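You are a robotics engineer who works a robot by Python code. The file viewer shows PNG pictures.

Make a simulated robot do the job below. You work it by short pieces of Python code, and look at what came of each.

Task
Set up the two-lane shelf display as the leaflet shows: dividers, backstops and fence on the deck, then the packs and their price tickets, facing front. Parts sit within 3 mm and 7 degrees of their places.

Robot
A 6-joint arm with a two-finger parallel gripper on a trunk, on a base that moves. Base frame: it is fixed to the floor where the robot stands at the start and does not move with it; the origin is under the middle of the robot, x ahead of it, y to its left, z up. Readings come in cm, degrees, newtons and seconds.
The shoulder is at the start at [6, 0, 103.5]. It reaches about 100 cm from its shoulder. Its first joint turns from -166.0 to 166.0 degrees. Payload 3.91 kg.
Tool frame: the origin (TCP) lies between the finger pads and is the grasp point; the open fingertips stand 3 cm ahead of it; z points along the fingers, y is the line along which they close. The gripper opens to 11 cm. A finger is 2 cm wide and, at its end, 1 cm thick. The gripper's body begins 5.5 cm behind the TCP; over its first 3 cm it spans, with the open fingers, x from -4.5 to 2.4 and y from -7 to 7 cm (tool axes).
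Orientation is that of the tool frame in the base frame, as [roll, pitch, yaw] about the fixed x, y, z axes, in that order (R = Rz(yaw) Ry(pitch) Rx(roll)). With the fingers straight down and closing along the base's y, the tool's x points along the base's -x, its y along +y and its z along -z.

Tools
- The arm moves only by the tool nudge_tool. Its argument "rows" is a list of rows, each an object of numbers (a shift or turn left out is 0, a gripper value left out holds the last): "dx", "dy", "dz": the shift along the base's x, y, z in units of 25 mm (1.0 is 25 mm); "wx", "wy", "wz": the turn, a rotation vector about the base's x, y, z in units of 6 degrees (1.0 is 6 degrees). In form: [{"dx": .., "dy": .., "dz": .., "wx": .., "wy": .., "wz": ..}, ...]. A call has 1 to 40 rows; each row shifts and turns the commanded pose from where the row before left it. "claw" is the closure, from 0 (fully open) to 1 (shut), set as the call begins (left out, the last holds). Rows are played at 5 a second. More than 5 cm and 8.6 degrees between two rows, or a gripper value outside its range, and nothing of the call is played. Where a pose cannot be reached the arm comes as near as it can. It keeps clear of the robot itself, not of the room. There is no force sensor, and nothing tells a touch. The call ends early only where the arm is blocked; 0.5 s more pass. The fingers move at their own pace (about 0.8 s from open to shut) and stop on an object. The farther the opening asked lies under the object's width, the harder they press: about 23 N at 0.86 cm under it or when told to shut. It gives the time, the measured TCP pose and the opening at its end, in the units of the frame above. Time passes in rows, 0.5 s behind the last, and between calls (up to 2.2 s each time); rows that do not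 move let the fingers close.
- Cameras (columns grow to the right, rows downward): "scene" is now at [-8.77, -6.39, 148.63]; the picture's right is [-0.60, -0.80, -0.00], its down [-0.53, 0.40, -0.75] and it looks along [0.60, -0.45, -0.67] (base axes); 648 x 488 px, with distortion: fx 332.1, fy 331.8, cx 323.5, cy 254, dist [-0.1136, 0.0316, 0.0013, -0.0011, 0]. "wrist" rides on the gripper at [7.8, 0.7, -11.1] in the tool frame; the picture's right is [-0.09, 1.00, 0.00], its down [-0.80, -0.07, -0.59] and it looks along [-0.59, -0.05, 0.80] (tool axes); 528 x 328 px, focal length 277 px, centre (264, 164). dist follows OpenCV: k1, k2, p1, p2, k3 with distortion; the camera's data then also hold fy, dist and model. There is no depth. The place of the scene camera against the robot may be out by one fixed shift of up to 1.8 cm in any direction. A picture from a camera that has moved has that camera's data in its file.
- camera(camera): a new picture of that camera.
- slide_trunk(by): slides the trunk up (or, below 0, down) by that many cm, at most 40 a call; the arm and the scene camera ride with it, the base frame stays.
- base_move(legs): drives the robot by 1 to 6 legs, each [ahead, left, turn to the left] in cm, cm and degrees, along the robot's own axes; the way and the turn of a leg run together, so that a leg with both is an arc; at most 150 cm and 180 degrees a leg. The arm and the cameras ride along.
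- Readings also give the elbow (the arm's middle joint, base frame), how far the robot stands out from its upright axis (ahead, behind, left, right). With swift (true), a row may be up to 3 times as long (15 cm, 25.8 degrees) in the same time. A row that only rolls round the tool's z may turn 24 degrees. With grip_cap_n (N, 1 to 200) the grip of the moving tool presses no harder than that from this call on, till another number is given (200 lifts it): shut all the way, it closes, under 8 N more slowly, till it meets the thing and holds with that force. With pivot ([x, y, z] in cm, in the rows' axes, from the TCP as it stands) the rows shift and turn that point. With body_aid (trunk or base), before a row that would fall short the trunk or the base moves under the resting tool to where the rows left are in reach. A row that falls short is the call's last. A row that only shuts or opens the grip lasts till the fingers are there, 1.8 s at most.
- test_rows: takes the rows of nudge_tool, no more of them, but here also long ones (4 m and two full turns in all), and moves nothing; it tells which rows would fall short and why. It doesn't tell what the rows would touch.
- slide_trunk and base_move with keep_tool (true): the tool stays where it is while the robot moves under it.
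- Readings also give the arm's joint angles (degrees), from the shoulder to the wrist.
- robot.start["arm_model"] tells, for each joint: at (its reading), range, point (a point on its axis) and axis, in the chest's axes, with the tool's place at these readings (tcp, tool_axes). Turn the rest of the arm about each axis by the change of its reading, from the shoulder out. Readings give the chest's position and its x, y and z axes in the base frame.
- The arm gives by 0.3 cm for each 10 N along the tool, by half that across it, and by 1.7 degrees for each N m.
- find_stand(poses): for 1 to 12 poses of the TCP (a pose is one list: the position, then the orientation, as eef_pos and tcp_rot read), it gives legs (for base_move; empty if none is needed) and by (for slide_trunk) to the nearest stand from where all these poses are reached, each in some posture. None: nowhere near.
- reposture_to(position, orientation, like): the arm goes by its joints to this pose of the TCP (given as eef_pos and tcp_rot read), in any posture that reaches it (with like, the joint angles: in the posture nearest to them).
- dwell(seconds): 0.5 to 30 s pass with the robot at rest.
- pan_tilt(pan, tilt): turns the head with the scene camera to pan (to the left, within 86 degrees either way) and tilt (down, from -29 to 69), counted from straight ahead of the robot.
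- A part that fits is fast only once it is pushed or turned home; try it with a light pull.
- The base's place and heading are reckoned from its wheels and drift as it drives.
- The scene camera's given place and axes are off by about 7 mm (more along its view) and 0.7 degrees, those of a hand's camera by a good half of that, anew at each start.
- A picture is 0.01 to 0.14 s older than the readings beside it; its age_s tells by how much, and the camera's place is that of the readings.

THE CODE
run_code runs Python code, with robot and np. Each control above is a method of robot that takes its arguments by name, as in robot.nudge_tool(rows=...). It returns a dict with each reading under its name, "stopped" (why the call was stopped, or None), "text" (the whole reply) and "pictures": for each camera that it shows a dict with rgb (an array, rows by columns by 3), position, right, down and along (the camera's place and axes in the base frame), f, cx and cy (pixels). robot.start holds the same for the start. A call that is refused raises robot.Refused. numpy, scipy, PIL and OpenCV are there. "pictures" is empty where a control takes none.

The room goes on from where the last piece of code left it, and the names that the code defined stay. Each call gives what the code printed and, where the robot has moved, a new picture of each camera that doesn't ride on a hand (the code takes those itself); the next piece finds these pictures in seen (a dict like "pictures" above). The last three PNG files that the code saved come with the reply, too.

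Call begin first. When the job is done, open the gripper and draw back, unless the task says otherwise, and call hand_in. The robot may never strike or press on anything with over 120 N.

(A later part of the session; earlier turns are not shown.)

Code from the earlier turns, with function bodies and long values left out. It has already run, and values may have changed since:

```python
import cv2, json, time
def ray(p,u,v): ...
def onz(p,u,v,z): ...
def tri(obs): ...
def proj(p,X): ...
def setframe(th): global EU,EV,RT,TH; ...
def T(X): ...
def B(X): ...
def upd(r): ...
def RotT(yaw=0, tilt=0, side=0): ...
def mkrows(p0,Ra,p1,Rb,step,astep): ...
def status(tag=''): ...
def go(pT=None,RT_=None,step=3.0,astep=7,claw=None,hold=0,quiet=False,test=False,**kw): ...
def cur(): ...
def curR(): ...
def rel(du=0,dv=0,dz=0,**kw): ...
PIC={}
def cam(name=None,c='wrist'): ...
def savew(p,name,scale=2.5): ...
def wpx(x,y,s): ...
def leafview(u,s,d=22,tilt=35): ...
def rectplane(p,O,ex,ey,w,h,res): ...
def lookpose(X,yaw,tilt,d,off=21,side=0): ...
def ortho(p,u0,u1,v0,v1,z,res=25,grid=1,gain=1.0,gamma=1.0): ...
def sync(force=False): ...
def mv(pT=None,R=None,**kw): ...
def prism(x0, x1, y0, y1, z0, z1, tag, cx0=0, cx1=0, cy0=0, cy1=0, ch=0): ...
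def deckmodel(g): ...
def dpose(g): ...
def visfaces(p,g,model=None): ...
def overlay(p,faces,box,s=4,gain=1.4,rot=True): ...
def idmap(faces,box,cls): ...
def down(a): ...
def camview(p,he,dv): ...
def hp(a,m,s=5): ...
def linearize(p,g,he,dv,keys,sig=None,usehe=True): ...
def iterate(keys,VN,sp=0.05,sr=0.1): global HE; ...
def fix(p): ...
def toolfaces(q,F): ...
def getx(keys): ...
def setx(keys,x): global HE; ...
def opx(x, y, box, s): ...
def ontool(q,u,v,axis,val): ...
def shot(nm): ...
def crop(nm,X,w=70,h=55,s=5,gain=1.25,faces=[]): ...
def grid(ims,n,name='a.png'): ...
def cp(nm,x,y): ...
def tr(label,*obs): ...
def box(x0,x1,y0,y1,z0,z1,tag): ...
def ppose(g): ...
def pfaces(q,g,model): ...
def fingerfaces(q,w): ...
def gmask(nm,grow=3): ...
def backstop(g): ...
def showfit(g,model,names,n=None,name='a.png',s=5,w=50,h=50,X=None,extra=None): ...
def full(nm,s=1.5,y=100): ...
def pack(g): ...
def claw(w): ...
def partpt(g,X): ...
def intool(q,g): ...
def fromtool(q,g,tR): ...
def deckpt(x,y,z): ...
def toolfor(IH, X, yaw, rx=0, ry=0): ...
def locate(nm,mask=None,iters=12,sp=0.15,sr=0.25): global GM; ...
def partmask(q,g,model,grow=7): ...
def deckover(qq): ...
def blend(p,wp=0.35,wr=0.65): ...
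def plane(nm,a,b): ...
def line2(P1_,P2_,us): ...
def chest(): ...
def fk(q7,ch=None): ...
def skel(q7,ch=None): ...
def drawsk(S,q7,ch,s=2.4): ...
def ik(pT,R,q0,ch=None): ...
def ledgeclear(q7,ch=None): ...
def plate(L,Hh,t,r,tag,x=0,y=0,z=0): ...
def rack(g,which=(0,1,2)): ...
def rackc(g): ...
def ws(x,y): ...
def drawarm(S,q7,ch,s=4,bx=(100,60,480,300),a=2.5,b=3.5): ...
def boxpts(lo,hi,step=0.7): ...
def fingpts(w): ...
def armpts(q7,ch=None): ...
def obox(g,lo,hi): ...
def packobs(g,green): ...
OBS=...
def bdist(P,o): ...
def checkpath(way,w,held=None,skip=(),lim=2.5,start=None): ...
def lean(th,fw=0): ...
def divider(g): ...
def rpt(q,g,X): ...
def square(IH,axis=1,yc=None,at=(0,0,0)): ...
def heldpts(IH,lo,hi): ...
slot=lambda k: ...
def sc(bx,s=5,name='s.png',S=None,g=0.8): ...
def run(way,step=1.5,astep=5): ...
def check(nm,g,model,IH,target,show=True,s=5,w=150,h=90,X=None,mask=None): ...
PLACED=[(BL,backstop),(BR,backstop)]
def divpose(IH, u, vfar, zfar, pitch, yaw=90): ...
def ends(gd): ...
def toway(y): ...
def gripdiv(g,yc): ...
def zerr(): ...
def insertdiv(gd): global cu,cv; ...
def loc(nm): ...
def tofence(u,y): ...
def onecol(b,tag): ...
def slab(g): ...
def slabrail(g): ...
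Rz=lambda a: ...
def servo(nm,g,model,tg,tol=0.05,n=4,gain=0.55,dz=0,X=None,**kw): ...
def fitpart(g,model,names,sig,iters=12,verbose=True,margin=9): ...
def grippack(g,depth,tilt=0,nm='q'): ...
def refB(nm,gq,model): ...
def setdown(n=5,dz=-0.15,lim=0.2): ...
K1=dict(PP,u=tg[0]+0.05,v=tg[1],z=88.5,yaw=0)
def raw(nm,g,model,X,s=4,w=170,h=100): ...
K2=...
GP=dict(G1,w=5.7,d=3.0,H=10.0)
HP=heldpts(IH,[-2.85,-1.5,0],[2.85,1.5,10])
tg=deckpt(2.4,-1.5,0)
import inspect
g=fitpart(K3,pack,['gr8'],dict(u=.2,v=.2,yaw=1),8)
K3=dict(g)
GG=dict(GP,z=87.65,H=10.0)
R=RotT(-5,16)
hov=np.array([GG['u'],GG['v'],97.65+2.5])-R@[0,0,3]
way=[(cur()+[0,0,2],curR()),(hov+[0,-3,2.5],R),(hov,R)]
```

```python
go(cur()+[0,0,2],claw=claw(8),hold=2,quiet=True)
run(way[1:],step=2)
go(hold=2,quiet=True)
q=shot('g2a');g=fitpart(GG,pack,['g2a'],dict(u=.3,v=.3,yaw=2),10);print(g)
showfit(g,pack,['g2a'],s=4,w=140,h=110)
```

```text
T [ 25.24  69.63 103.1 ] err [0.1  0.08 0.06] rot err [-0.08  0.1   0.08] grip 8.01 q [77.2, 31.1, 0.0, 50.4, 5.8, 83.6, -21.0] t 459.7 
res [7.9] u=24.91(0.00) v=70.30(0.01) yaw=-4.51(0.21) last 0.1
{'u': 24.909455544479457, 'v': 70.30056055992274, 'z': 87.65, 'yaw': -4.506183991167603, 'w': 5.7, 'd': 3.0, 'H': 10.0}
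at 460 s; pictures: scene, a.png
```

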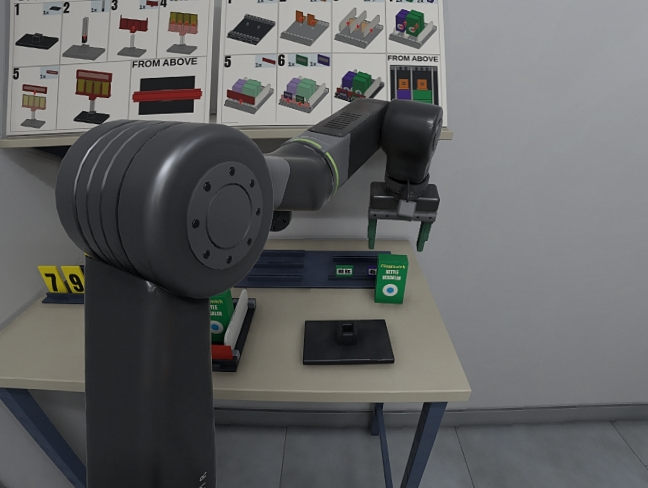

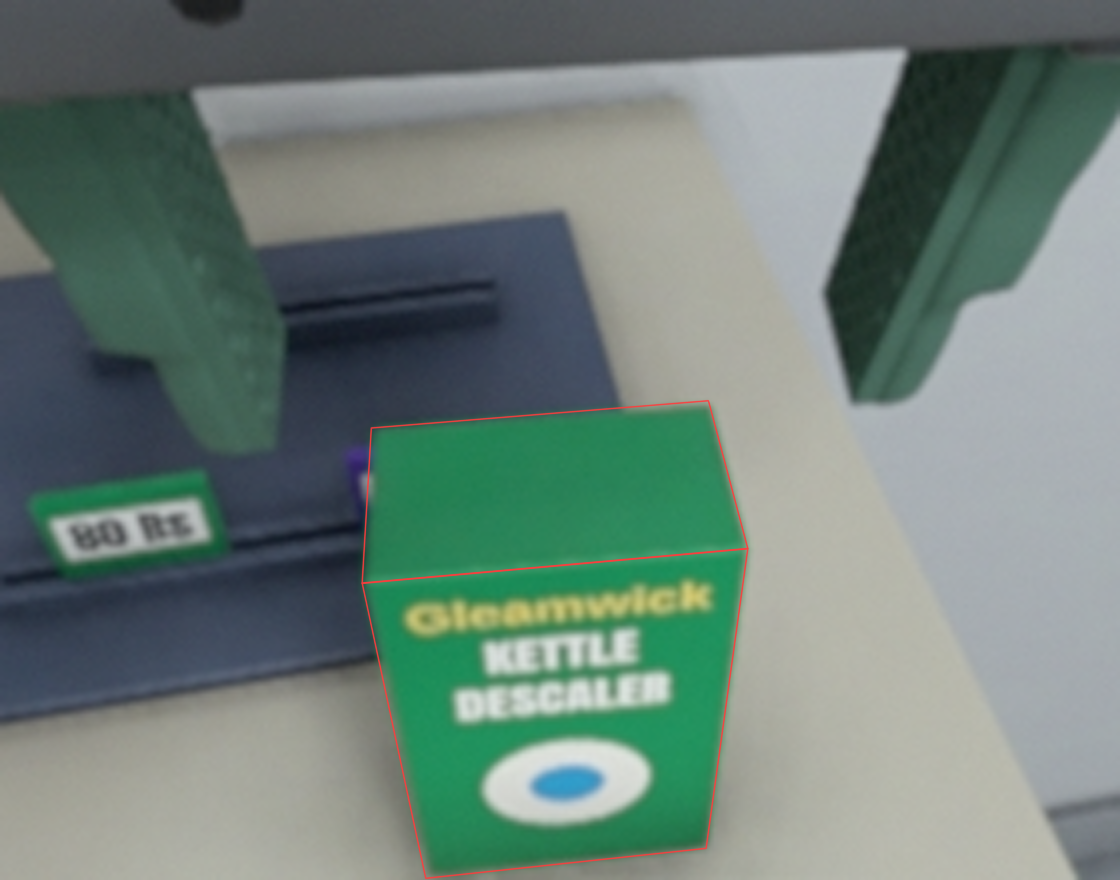

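```python
IH,g=grippack(dict(g,z=87.65,H=10.0),0.92,tilt=16,nm='g2')
print(IH,g)
OBS.pop('G1')
```

```text
T [25.02 69.46 99.72] err [ 0.17 -0.01  0.11] rot err [ 0.01  0.1  -0.4 ] grip 8.01 q [77.0, 31.1, 0.0, 55.7, 5.8, 78.2, -21.3] t 461.6 
res [8.8] u=24.94(0.00) v=70.25(0.01) yaw=-4.71(0.19) last 0.1
y in tool 0.03846322571899967
 T [25.01 69.47 99.7 ] err [ 0.15 -0.01  0.08] rot err [-0.   -0.01  0.3 ] grip 5.62 q [77.0, 31.1, 0.0, 55.8, 5.8, 78.1, -21.9] t 464.8 
res [11.4] u=24.87(0.00) v=70.28(0.01) yaw=-4.78(0.19) last 0.0
[ 2.54  0.1  11.75]
 T [ 24.9   69.56 102.63] err [0.05 0.09 0.01] rot err [-0.   -0.01  0.3 ] grip 5.62 q [77.0, 30.6, 0.0, 51.9, 5.8, 82.4, -21.5] t 466.8 
res [12.1] u=24.83(0.00) v=70.32(0.01) yaw=-4.68(0.19) last 0.1
[ 2.53  0.1  11.76]
 squared by [-0.1  -0.   -0.32]
(array([ 2.53,  0.1 , 11.76]), array([[ 0.  , -0.96, -0.28],
       [-1.  , -0.  ,  0.  ],
       [-0.  ,  0.28, -0.96]])) {'u': 24.833250878807846, 'v': 70.32140203018679, 'z': np.float64(90.62549999999999), 'yaw': -4.681731328383448, 'w': 5.7, 'd': 3.0, 'H': 10.0, 'rx': np.float64(-2.782985346280577e-15), 'ry': np.float64(1.2722218725854067e-14)}
at 467 s; pictures: scene, a.png
```

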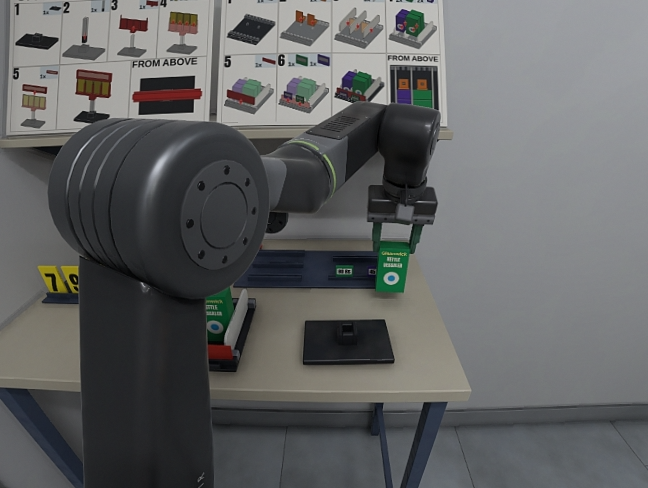

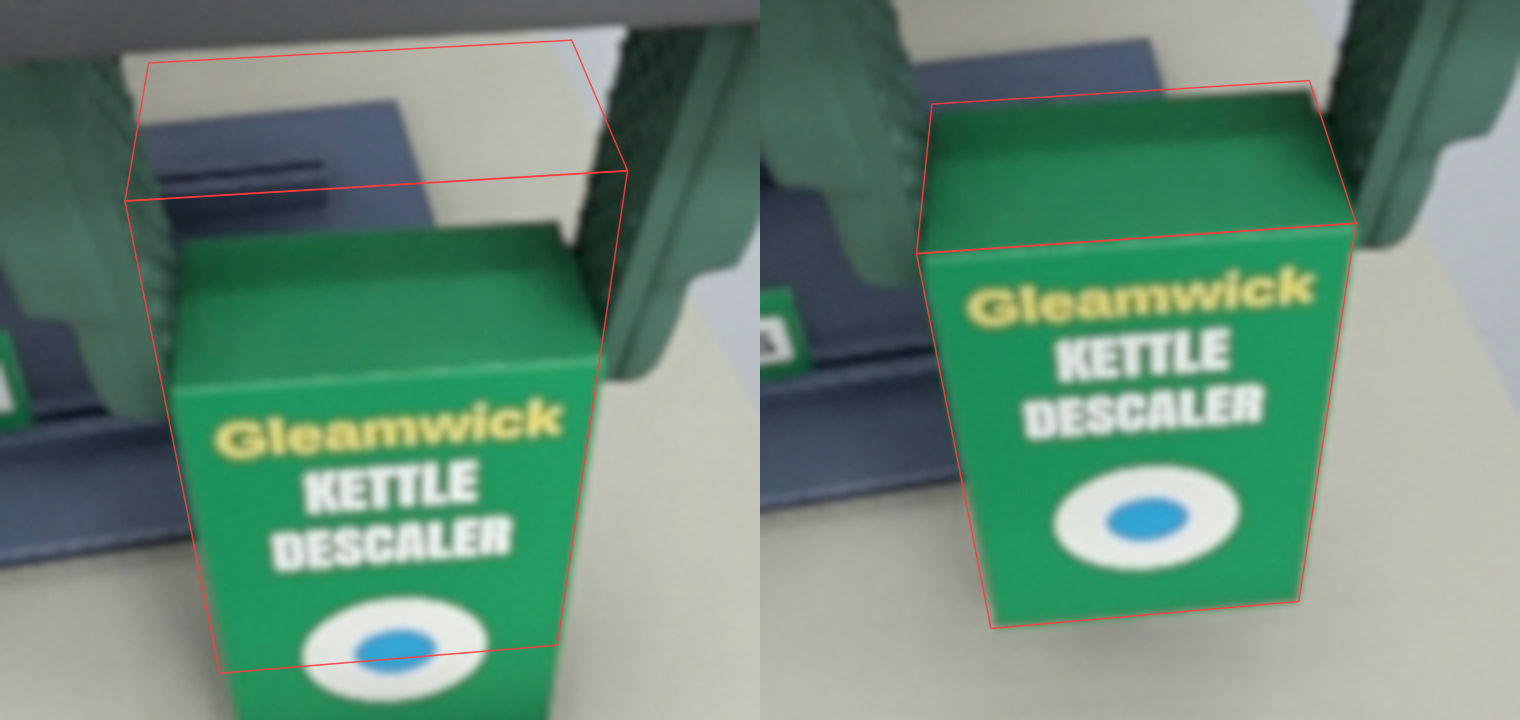

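```python
tg=deckpt(2.4,-4.6,0);PP=dict(GP)
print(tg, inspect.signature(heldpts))
HP=heldpts(IH,PP,pack)
w1=toolfor(IH,[24.5,66,96],-4);w2=toolfor(IH,[8,55,99.5],0);w3=toolfor(IH,[tg[0],tg[1]-0.7,99.5],0)
way=[w1,w2,w3]
checkpath(way,5.7,HP,lim=3)
```

```text
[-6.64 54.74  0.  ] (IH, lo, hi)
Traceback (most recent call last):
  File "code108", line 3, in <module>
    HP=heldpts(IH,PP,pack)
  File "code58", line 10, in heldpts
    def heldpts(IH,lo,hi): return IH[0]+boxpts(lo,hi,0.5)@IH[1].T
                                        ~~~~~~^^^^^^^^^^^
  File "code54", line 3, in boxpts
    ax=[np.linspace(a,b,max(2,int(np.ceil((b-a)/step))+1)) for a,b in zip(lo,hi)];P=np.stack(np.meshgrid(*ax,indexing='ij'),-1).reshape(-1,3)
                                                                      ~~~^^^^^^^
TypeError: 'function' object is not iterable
at 467 s; pictures: none, as the robot has not moved
```

```python
HP=heldpts(IH,[-2.85,-1.5,0],[2.85,1.5,10])
w1=toolfor(IH,[24.5,66,96],-4);w2=toolfor(IH,[8,55,99.5],0);w3=toolfor(IH,[tg[0],tg[1]-0.7,99.5],0)
way=[w1,w2,w3]
checkpath(way,5.7,HP,lim=3)
```

```text
[ 24.55  65.19 108.  ] q [ 79.  26.   0.  50.   6.  89. -23.] min|q5| 84 max|q6| 23 {}
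[  8.1   54.19 111.5 ] q [ 63.   2.   0.  73.   3.  90. -11.] min|q5| 88 max|q6| 22 {}
[ -6.54  53.23 111.5 ] q [36. -2.  0. 78. -4. 89. 15.] min|q5| 89 max|q6| 15 {'part-K3': 1.1, 'part-K1': 2.7, 'part-K2': 2.6}
at 467 s; pictures: none, as the robot has not moved
```

```python
run(way,step=1.5)
mv(*toolfor(IH,[tg[0],tg[1]-0.7,94.8],0),step=0.8,hold=3)
e,gq=raw('g24',PP,pack,[tg[0],tg[1]-1.5,98],s=4,w=150,h=120)
g=fitpart(gq,pack,['g24'],dict(u=.2,v=.2,yaw=1),8);print(g)
```

```text
T [ -6.65  53.21 111.6 ] err [-0.1  -0.01  0.09] rot err [ 0.18 -0.18  0.01] grip 5.62 q [35.1, -2.6, 0.0, 77.9, -4.7, 89.2, 15.5] t 474.0 
 T [ -6.52  53.13 106.98] err [ 0.02 -0.09  0.18] rot err [ 0.2  -0.1  -0.07] grip 5.62 q [35.4, -3.0, 0.0, 85.6, -4.6, 81.9, 15.9] t 475.8 
raw part-target [ 0.02 -0.71 94.88] [ 0.14 -0.07 -0.04]
res [9.6] u=-6.66(0.01) v=53.94(0.01) yaw=1.74(0.24) last 0.1
{'u': -6.655989425731248, 'v': 53.94063579527271, 'z': np.float64(94.8846241311452), 'yaw': 1.7419084691720659, 'w': 5.7, 'd': 3.0, 'H': 10.0, 'rx': np.float64(0.13583299359738293), 'ry': np.float64(-0.06524481774167044)}
at 476 s; pictures: scene, a.png
```

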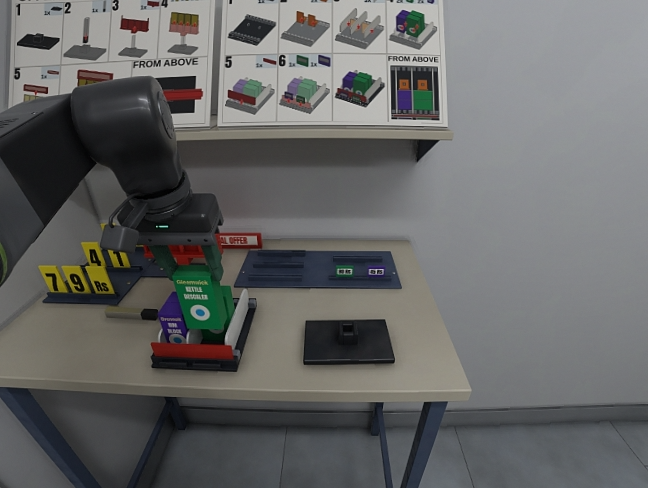

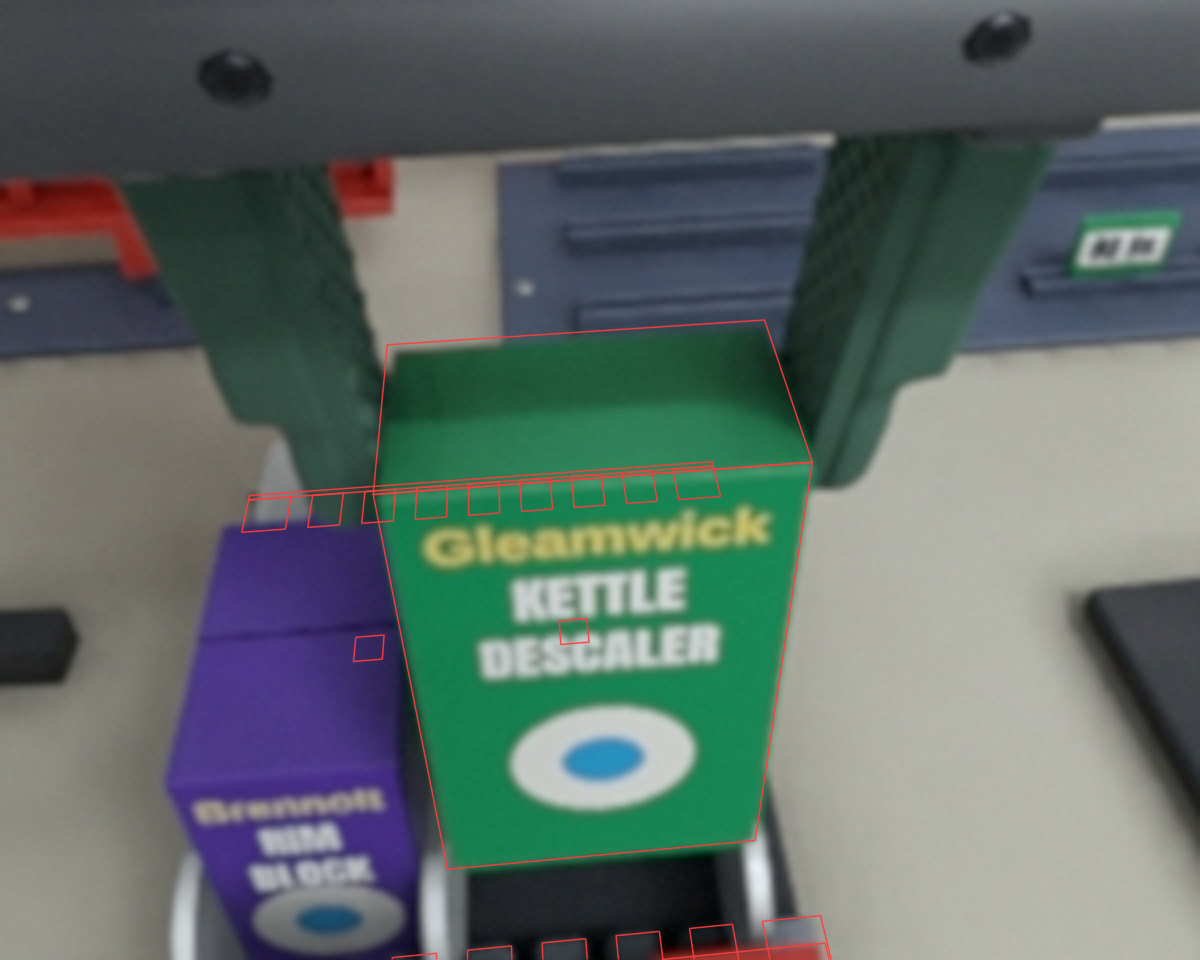

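```python
for nm in ['g23','g24']:
    q=fix(PIC[nm]);g0=fromtool(q,PP,IH)
    g=fitpart(g0,pack,[nm],dict(u=.2,v=.2,z=.2,rx=1.5),10)
    print(nm,{k:round(float(g[k]-g0[k]),2) for k in ['u','v','z','rx']})
    if nm=='g23': g23=g
showfit(g23,pack,['g23'],s=6,w=80,h=85)
```

```text
res [6.1] u=24.88(0.01) v=70.46(0.01) z=90.36(0.02) rx=0.05(0.10) last 0.0
g23 {'u': 0.05, 'v': 0.14, 'z': -0.27, 'rx': 0.05}
res [8.] u=-6.59(0.01) v=54.07(0.01) z=94.66(0.02) rx=-0.18(0.12) last 0.0
g24 {'u': 0.03, 'v': 0.05, 'z': -0.23, 'rx': -0.32}
at 476 s; pictures: a.png
```

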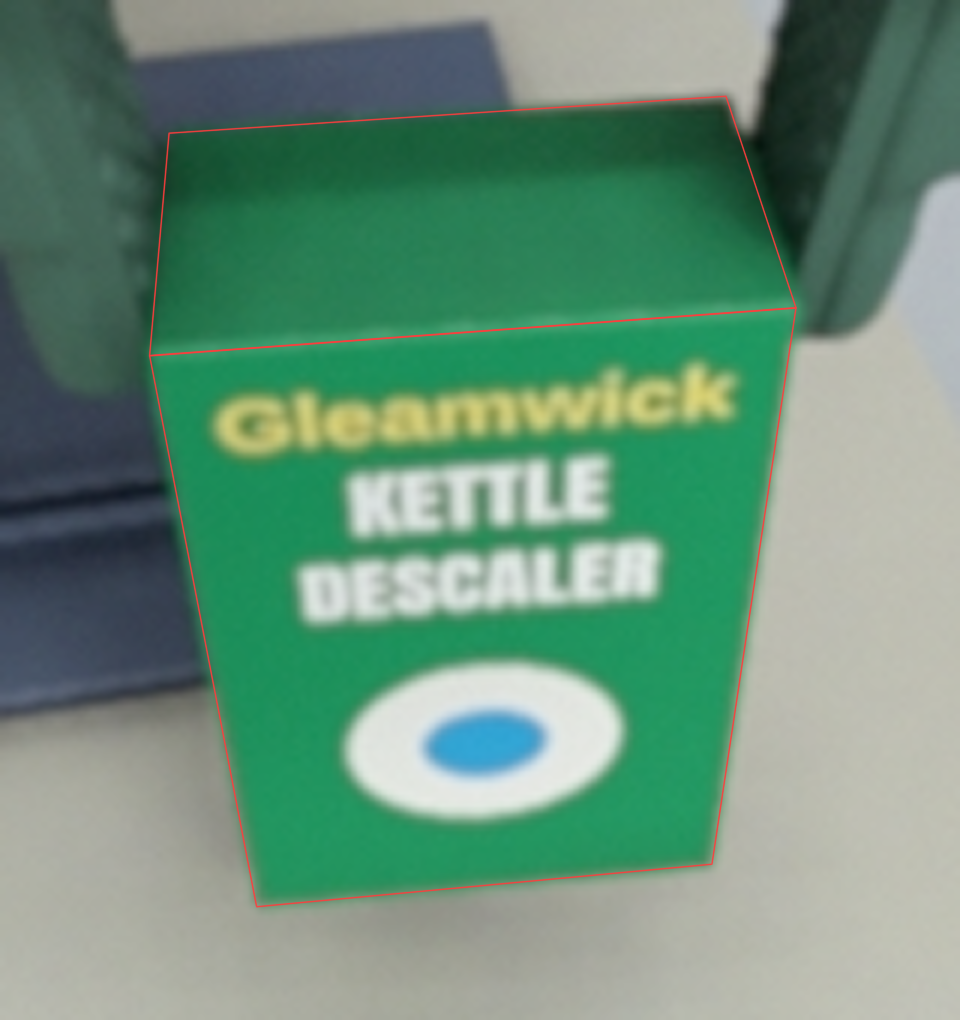

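```python
Rt=curR();IH=(IH[0]+Rt.T@np.array([0.03,0.08,-0.2]),IH[1])
for z in [93.9,93.2,92.2,91.3,90.5]:
    go(*toolfor(IH,[tg[0],tg[1]-0.65,z],0),step=0.4,hold=1)
    if zerr()>0.35:print('contact?');break
e,gq=raw('g25',PP,pack,[tg[0],tg[1]-1.5,95],s=4,w=150,h=120)
```

```text
T [ -6.58  53.17 106.3 ] err [-0.01 -0.03  0.2 ] rot err [ 0.2  -0.1  -0.07] grip 5.62 q [35.3, -3.0, 0.0, 86.7, -4.7, 80.8, 16.1] t 476.8 
 T [ -6.5   53.15 105.61] err [ 0.06 -0.05  0.21] rot err [ 0.1  -0.1  -0.07] grip 5.62 q [35.2, -3.0, 0.0, 87.8, -4.7, 79.7, 16.3] t 477.5 
 T [ -6.79  53.14 104.59] err [-0.23 -0.06  0.19] rot err [ 0.1  -0.1  -0.07] grip 5.62 q [35.1, -2.9, 0.0, 89.4, -4.8, 78.1, 16.5] t 478.5 
 T [ -6.58  53.15 103.55] err [-0.01 -0.04  0.05] rot err [ 0.1  -0.1  -0.07] grip 5.62 q [35.3, -2.9, 0.0, 90.8, -4.7, 76.6, 16.5] t 479.4 
 T [ -6.56  53.17 102.83] err [ 0.   -0.03  0.13] rot err [ 0.2  -0.1  -0.07] grip 5.62 q [35.3, -2.7, 0.0, 91.9, -4.8, 75.3, 16.6] t 480.2 
raw part-target [ 0.02 -0.63 90.55] [ 0.13 -0.06 -0.04]
at 480 s; pictures: scene, a.png
```

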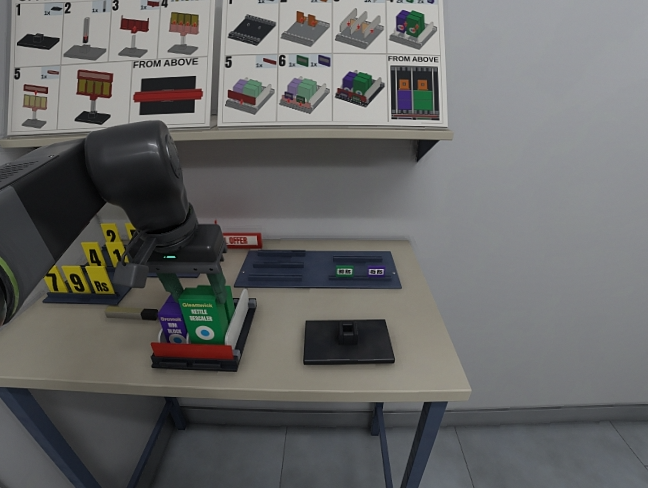

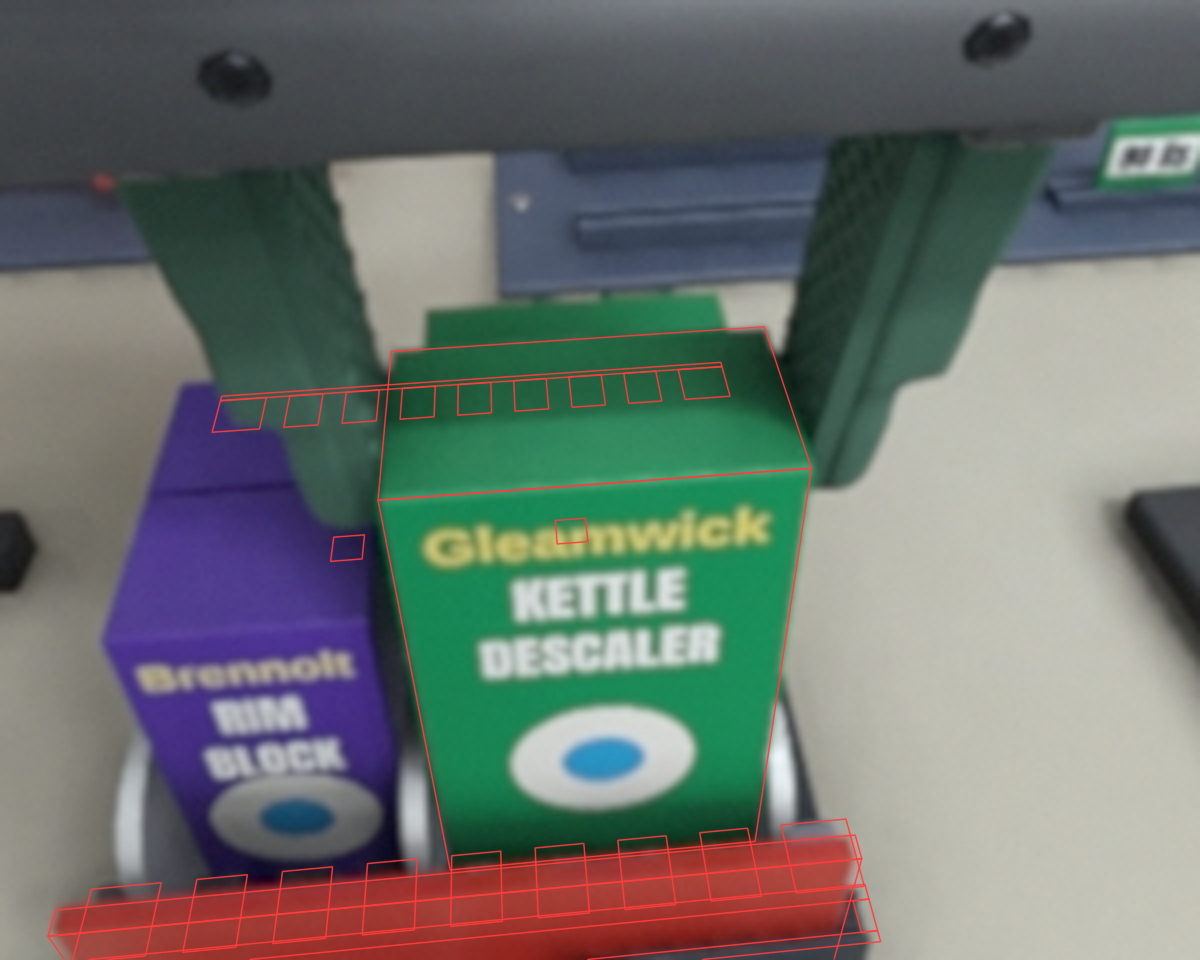

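```python
go(*toolfor(IH,[tg[0],tg[1]-0.2,90.45],0),step=0.2,hold=1)
go(*toolfor(IH,[tg[0],tg[1]+0.03,90.4],0),step=0.12,hold=2)
e,gq=raw('g26',PP,pack,[tg[0],tg[1]-1.5,95],s=4,w=150,h=120)
for z in [90.1,89.85,89.6,89.3]:
    go(*toolfor(IH,[tg[0],tg[1]+0.03,z],0),step=0.15,hold=1)
    if zerr()>0.28:print('contact?');break
e,gq=raw('g27',PP,pack,[tg[0],tg[1]-1.5,95],s=4,w=150,h=120)
```

```text
T [ -6.49  53.66 102.7 ] err [0.08 0.02 0.05] rot err [ 0.1  -0.1  -0.07] grip 5.62 q [35.6, -2.1, 0.0, 91.5, -4.7, 75.1, 16.3] t 481.1 
 T [ -6.64  53.84 102.59] err [-0.07 -0.03 -0.01] rot err [ 0.2  -0.1  -0.07] grip 5.62 q [35.5, -1.8, 0.0, 91.4, -4.7, 74.9, 16.4] t 482.1 
raw part-target [-0.01  0.05 90.4 ] [ 0.13 -0.06 -0.04]
 T [ -6.56  53.78 102.39] err [ 0.01 -0.09  0.09] rot err [ 0.2  -0.1  -0.07] grip 5.62 q [35.5, -1.8, 0.0, 91.7, -4.7, 74.5, 16.4] t 483.3 
 T [ -6.62  53.73 102.03] err [-0.05 -0.15 -0.02] rot err [ 0.2  -0.1  -0.07] grip 5.62 q [35.5, -1.8, 0.0, 92.2, -4.8, 74.1, 16.5] t 484.0 
 T [ -6.58  53.81 101.9 ] err [-0.01 -0.07  0.1 ] rot err [ 0.1  -0.1  -0.07] grip 5.62 q [35.6, -1.6, 0.0, 92.4, -4.7, 73.7, 16.3] t 484.7 
 T [ -6.57  53.77 101.9 ] err [-0.01 -0.11  0.4 ] rot err [ 0.5  -0.19  0.01] grip 5.62 q [35.7, -1.8, 0.0, 92.7, -4.7, 73.3, 16.4] t 485.4 
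contact?
raw part-target [ 0.02  0.06 89.61] [ 0.33 -0.12  0.  ]
at 485 s; pictures: scene, a.png
```

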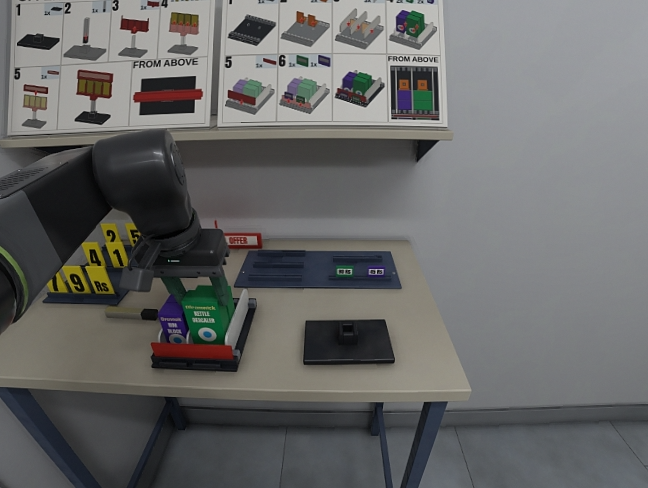

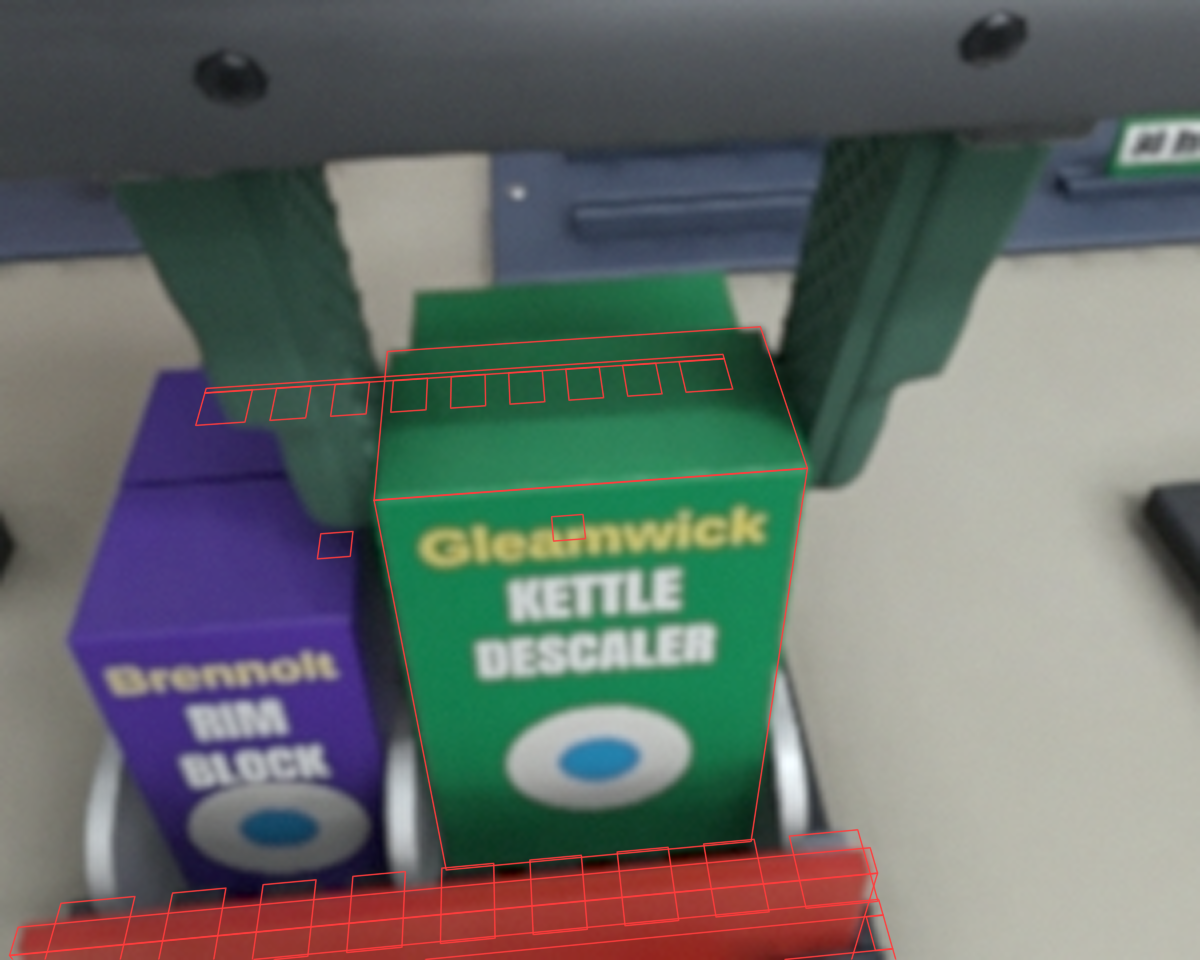

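```python
IH=(IH[0]-Rt.T@np.array([0.0,0.08,-0.2]),IH[1])
p0=cur();print(p0)
rel(dz=0.7,step=0.25,hold=1)
rel(dv=0.15,hold=2)
e,gq=raw('g28',PP,pack,[tg[0],tg[1]-1.5,95],s=4,w=150,h=120)
for i in range(5):
    rel(dz=-0.2,step=0.2,hold=1)
    if zerr()>0.25:print('contact?');break
e,gq=raw('g29',PP,pack,[tg[0],tg[1]-1.5,95],s=4,w=150,h=120)
```

```text
[ -6.57  53.88 101.5 ]
 T [ -6.66  53.76 102.29] err [-0.09 -0.12  0.09] rot err [ 0.2  -0.29 -0.12] grip 5.62 q [35.6, -1.7, 0.0, 91.9, -4.7, 74.3, 16.3] t 486.3 
 T [ -6.69  54.09 102.3 ] err [-0.12  0.06  0.1 ] rot err [ 0.3  -0.29 -0.12] grip 5.62 q [35.5, -1.5, 0.0, 91.7, -4.7, 74.3, 16.4] t 487.0 
raw part-target [-0.    0.16 90.24] [ 0.2  -0.19 -0.08]
 T [ -6.49  54.05 102.2 ] err [0.08 0.02 0.2 ] rot err [ 0.3  -0.29 -0.12] grip 5.62 q [35.7, -1.4, 0.0, 91.9, -4.7, 74.0, 16.3] t 487.7 
 T [ -6.61  53.92 101.84] err [-0.04 -0.11  0.04] rot err [ 0.3  -0.29 -0.12] grip 5.62 q [35.6, -1.5, 0.0, 92.3, -4.7, 73.6, 16.3] t 488.4 
 T [ -6.57  53.89 101.82] err [ 0.   -0.14  0.22] rot err [ 0.4  -0.1   0.13] grip 5.62 q [35.7, -1.6, 0.0, 92.5, -4.7, 73.3, 16.3] t 489.2 
 T [ -6.56  53.92 101.82] err [ 0.   -0.1   0.42] rot err [ 0.3  -0.1   0.13] grip 5.62 q [35.8, -1.5, 0.0, 92.4, -4.6, 73.5, 16.2] t 489.9 
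contact?
raw part-target [ 0.01  0.11 89.73] [ 0.2  -0.06  0.09]
at 490 s; pictures: scene, a.png
```

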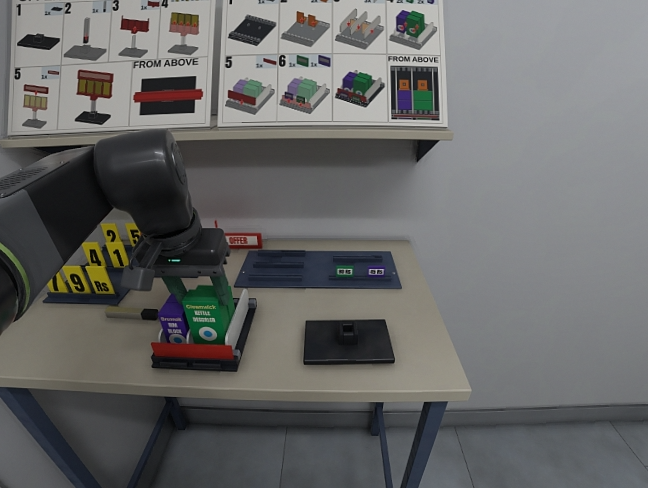

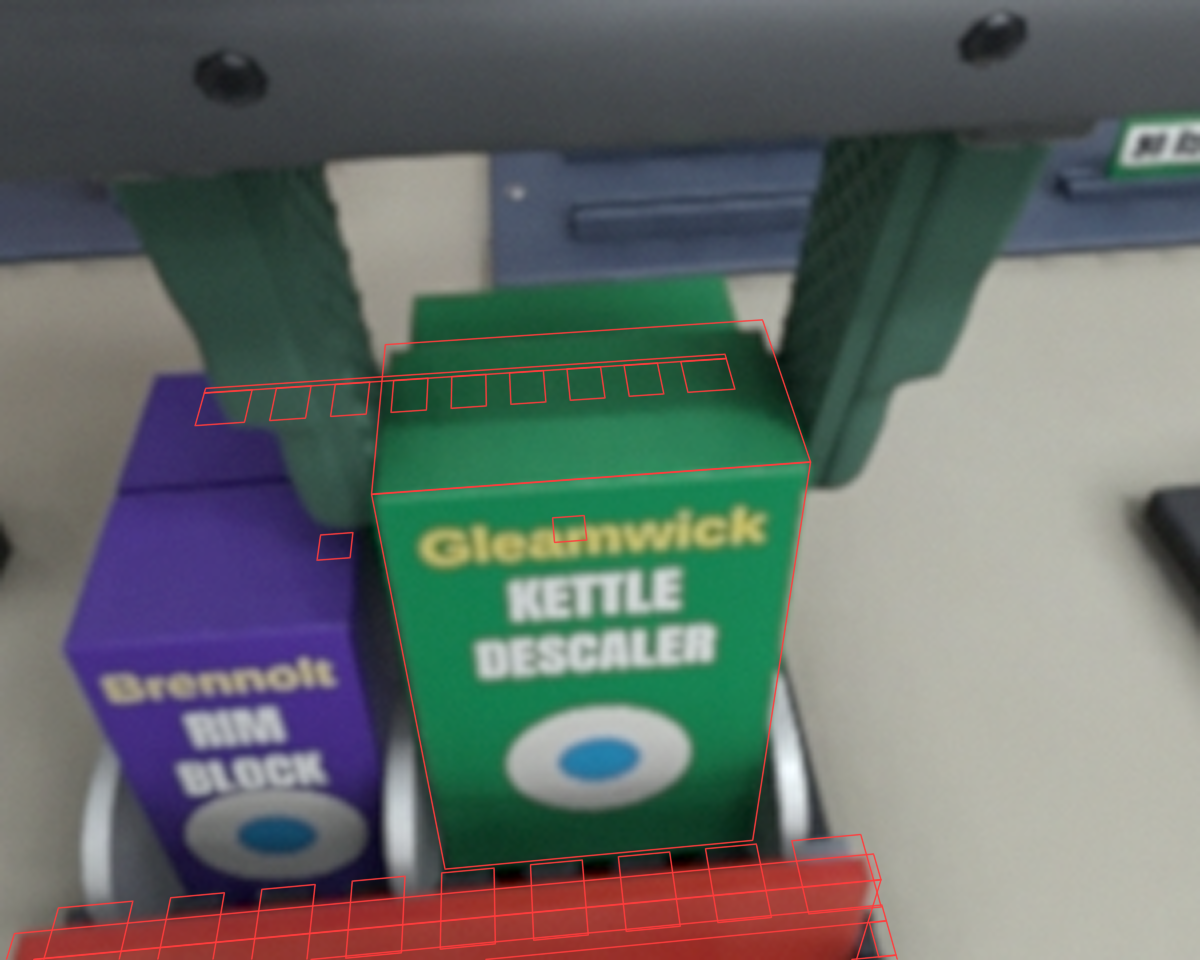

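```python
rel(dz=0.4,hold=2)
q=shot('g2A');gq=fromtool(q,PP,IH);print(gq,tg)
from PIL import Image
def crop(nm,bx,s,gam=1.0):
    im=PIC[nm]['rgb'][bx[1]:bx[3],bx[0]:bx[2]].astype(float)/255
    return np.ascontiguousarray(cv2.resize((np.clip(im,0,1)**gam*255).astype(np.uint8),None,fx=s,fy=s,interpolation=cv2.INTER_CUBIC))
c=proj(q,B([tg[0],53.2,90]))[0];print(c)
bx=(int(c[0]-80),int(c[1]-30),int(c[0]+80),int(c[1]+30))
grid([crop(n,bx,8,0.6) for n in ['g26','g27','g2A']],1,'a.png')
showfit(K3,pack,['g2A'],X=[tg[0],57,98.5],s=6,w=100,h=60,name='b.png',extra=lambda q:pfaces(q,K1,pack)+pfaces(q,K2,pack))
```

```text
T [ -6.43  54.02 101.85] err [ 0.13 -0.    0.05] rot err [ 0.1  -0.1   0.03] grip 5.62 q [35.8, -1.4, 0.0, 92.2, -4.7, 73.7, 16.2] t 490.6 
{'u': np.float64(-6.580762214569412), 'v': np.float64(54.8482356086544), 'z': np.float64(89.81846568229128), 'yaw': np.float64(0.022643349328987438), 'w': 5.7, 'd': 3.0, 'H': 10.0, 'rx': np.float64(0.06501766860254256), 'ry': np.float64(-0.062443741449418576)} [-6.64 54.74  0.  ]
[261.12  24.96]
Traceback (most recent call last):
  File "code115", line 9, in <module>
    grid([crop(n,bx,8,0.6) for n in ['g26','g27','g2A']],1,'a.png')
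          ~~~~^^^^^^^^^^^^
  File "code115", line 6, in crop
    return np.ascontiguousarray(cv2.resize((np.clip(im,0,1)**gam*255).astype(np.uint8),None,fx=s,fy=s,interpolation=cv2.INTER_CUBIC))
                                ~~~~~~~~~~^^^^^^^^^^^^^^^^^^^^^^^^^^^^^^^^^^^^^^^^^^^^^^^^^^^^^^^^^^^^^^^^^^^^^^^^^^^^^^^^^^^^^^^^^^
cv2.error: OpenCV(4.12.0) /io/opencv/modules/imgproc/src/resize.cpp:4208: error: (-215:Assertion failed) !ssize.empty() in function 'resize'
at 491 s; pictures: scene
```

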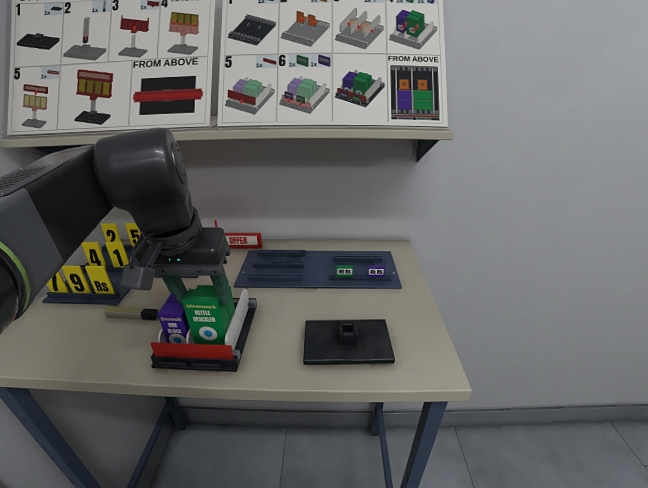

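```python
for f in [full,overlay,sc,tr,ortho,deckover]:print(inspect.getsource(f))
def crp(nm,bx,s,gam=1.0):
    im=PIC[nm]['rgb'][bx[1]:bx[3],bx[0]:bx[2]].astype(float)/255
    return np.ascontiguousarray(cv2.resize((np.clip(im,0,1)**gam*255).astype(np.uint8),None,fx=s,fy=s,interpolation=cv2.INTER_CUBIC)[::-1,::-1])
bx=(185,0,345,55)
grid([crp(n,bx,8,0.6) for n in ['g26','g27','g2A']],1,'a.png')
showfit(K3,pack,['g2A'],X=[tg[0],57,98.5],s=6,w=110,h=70,name='b.png',extra=lambda q:pfaces(q,K1,pack)+pfaces(q,K2,pack))
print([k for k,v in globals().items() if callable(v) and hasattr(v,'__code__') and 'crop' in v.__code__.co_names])
```

```text
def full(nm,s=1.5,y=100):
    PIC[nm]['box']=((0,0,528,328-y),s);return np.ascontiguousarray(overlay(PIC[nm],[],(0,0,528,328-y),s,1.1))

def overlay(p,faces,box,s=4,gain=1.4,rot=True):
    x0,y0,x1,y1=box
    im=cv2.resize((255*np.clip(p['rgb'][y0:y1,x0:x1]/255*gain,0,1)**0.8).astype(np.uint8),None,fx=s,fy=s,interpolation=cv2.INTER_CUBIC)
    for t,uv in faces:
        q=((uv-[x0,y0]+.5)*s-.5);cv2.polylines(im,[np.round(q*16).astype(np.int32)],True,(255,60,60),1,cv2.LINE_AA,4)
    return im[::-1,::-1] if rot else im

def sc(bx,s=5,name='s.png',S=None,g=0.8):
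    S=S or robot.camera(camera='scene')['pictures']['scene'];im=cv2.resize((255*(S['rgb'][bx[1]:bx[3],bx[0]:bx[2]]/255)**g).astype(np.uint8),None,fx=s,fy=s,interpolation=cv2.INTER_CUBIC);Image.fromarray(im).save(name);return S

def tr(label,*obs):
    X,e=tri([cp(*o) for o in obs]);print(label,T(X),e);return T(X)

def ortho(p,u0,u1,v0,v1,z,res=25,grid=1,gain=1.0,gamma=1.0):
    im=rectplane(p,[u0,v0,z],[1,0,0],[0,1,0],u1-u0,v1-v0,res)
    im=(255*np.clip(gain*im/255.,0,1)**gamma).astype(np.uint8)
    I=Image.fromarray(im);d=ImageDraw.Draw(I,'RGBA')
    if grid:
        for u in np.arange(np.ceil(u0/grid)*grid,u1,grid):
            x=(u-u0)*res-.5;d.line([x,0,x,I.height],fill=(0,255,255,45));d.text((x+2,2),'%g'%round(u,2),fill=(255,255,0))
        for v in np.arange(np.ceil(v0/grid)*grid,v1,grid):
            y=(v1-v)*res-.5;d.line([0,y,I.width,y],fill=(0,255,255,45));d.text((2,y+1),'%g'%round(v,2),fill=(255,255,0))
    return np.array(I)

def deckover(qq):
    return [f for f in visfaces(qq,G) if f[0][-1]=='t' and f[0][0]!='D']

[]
at 491 s; pictures: a.png, b.png
```

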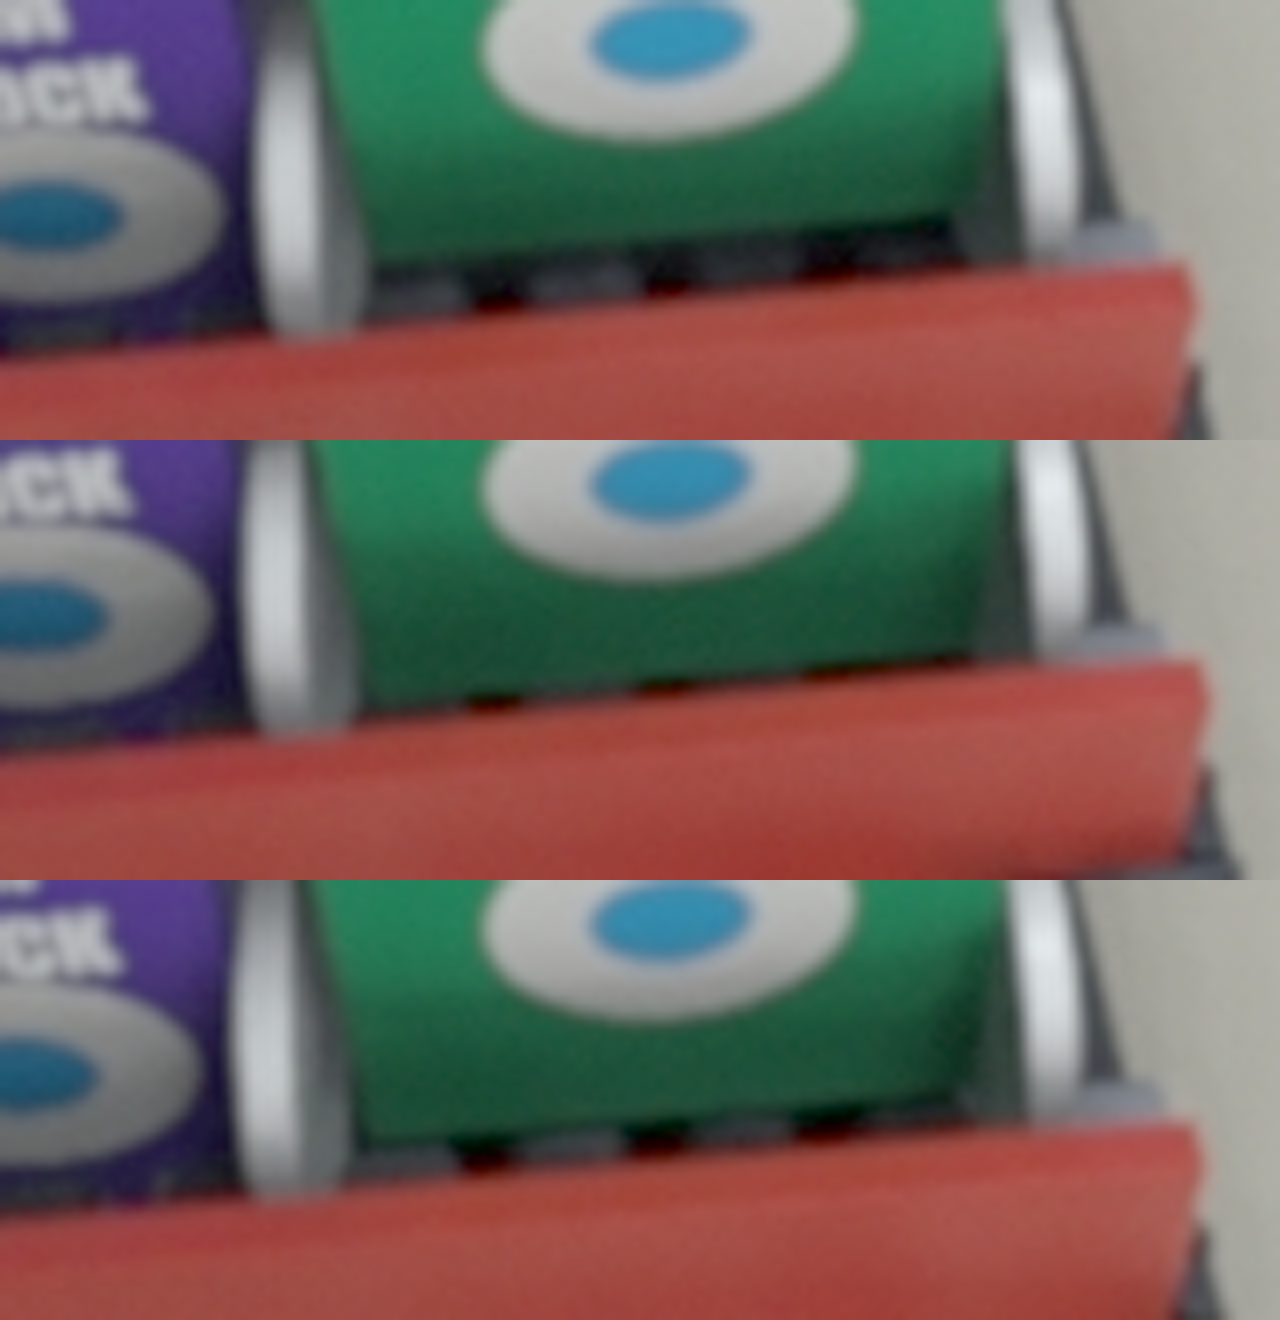

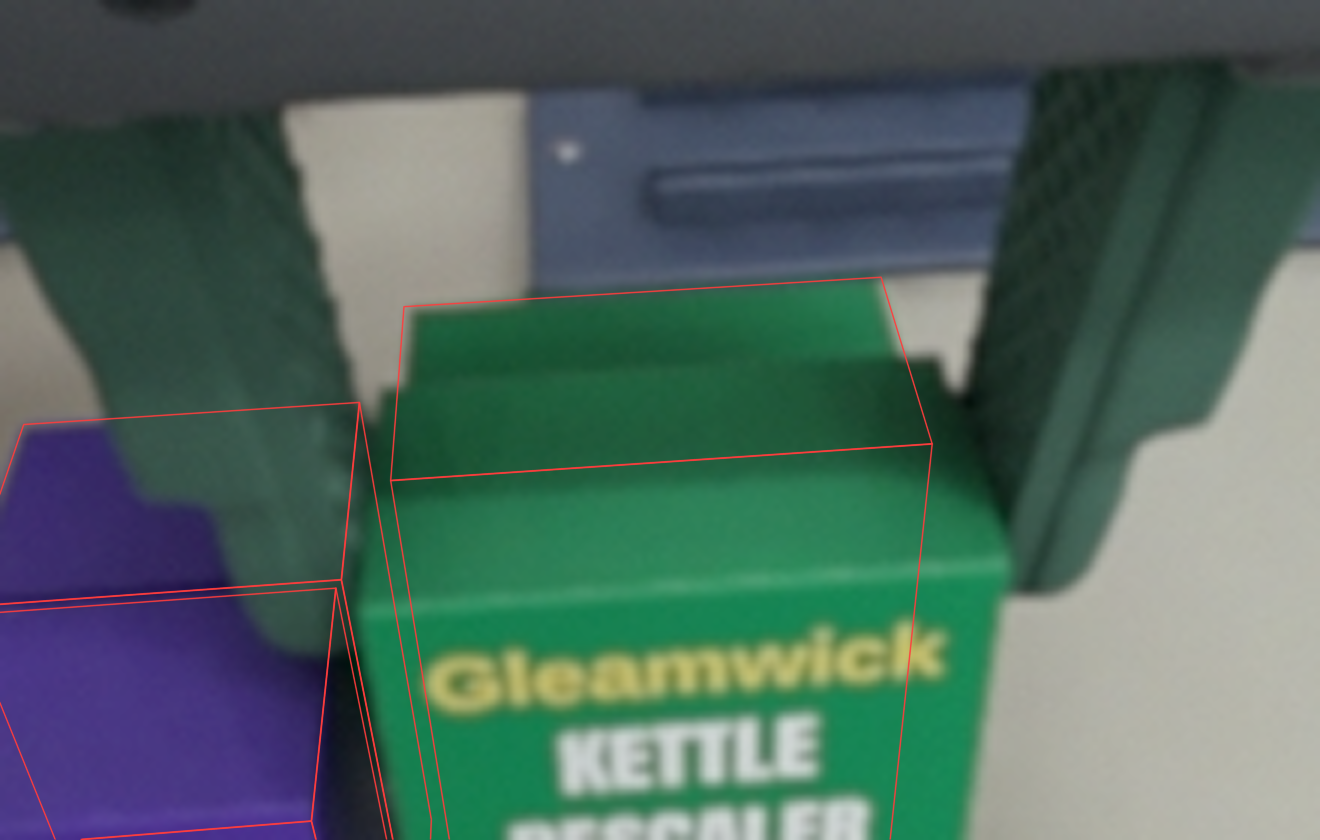

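```python
rel(dz=0.25,hold=1)
rel(dv=0.15,hold=2)
q=shot('g2B');print(fromtool(q,PP,IH))
for i in range(5):
    rel(dz=-0.2,step=0.2,hold=1)
    if zerr()>0.28:print('contact?');break
e,gq=raw('g2C',PP,pack,[tg[0],tg[1]-1.5,95],s=4,w=150,h=120)
grid([crp(n,bx,8,0.6) for n in ['g2B','g2C']],1,'b.png')
```

```text
T [ -6.57  53.84 102.09] err [-0.   -0.19  0.04] rot err [ 0.2  -0.1   0.03] grip 5.62 q [35.7, -1.5, 0.0, 92.0, -4.7, 74.0, 16.2] t 491.3 
 T [ -6.55  54.26 102.19] err [0.02 0.08 0.14] rot err [ 0.1  -0.1   0.03] grip 5.62 q [35.7, -1.2, 0.0, 91.8, -4.7, 74.0, 16.2] t 491.9 
{'u': np.float64(-6.62248059007061), 'v': np.float64(55.02818454524877), 'z': np.float64(90.09996568229127), 'yaw': np.float64(0.022643349328987438), 'w': 5.7, 'd': 3.0, 'H': 10.0, 'rx': np.float64(0.06501766860254256), 'ry': np.float64(-0.062443741449418576)}
 T [ -6.51  54.11 102.14] err [ 0.05 -0.06  0.29] rot err [ 0.2  -0.1   0.03] grip 5.62 q [35.8, -1.3, 0.0, 92.1, -4.7, 73.7, 16.2] t 492.6 
contact?
raw part-target [ 0.03  0.26 90.04] [ 0.13 -0.06  0.02]
at 493 s; pictures: scene, a.png, b.png
```

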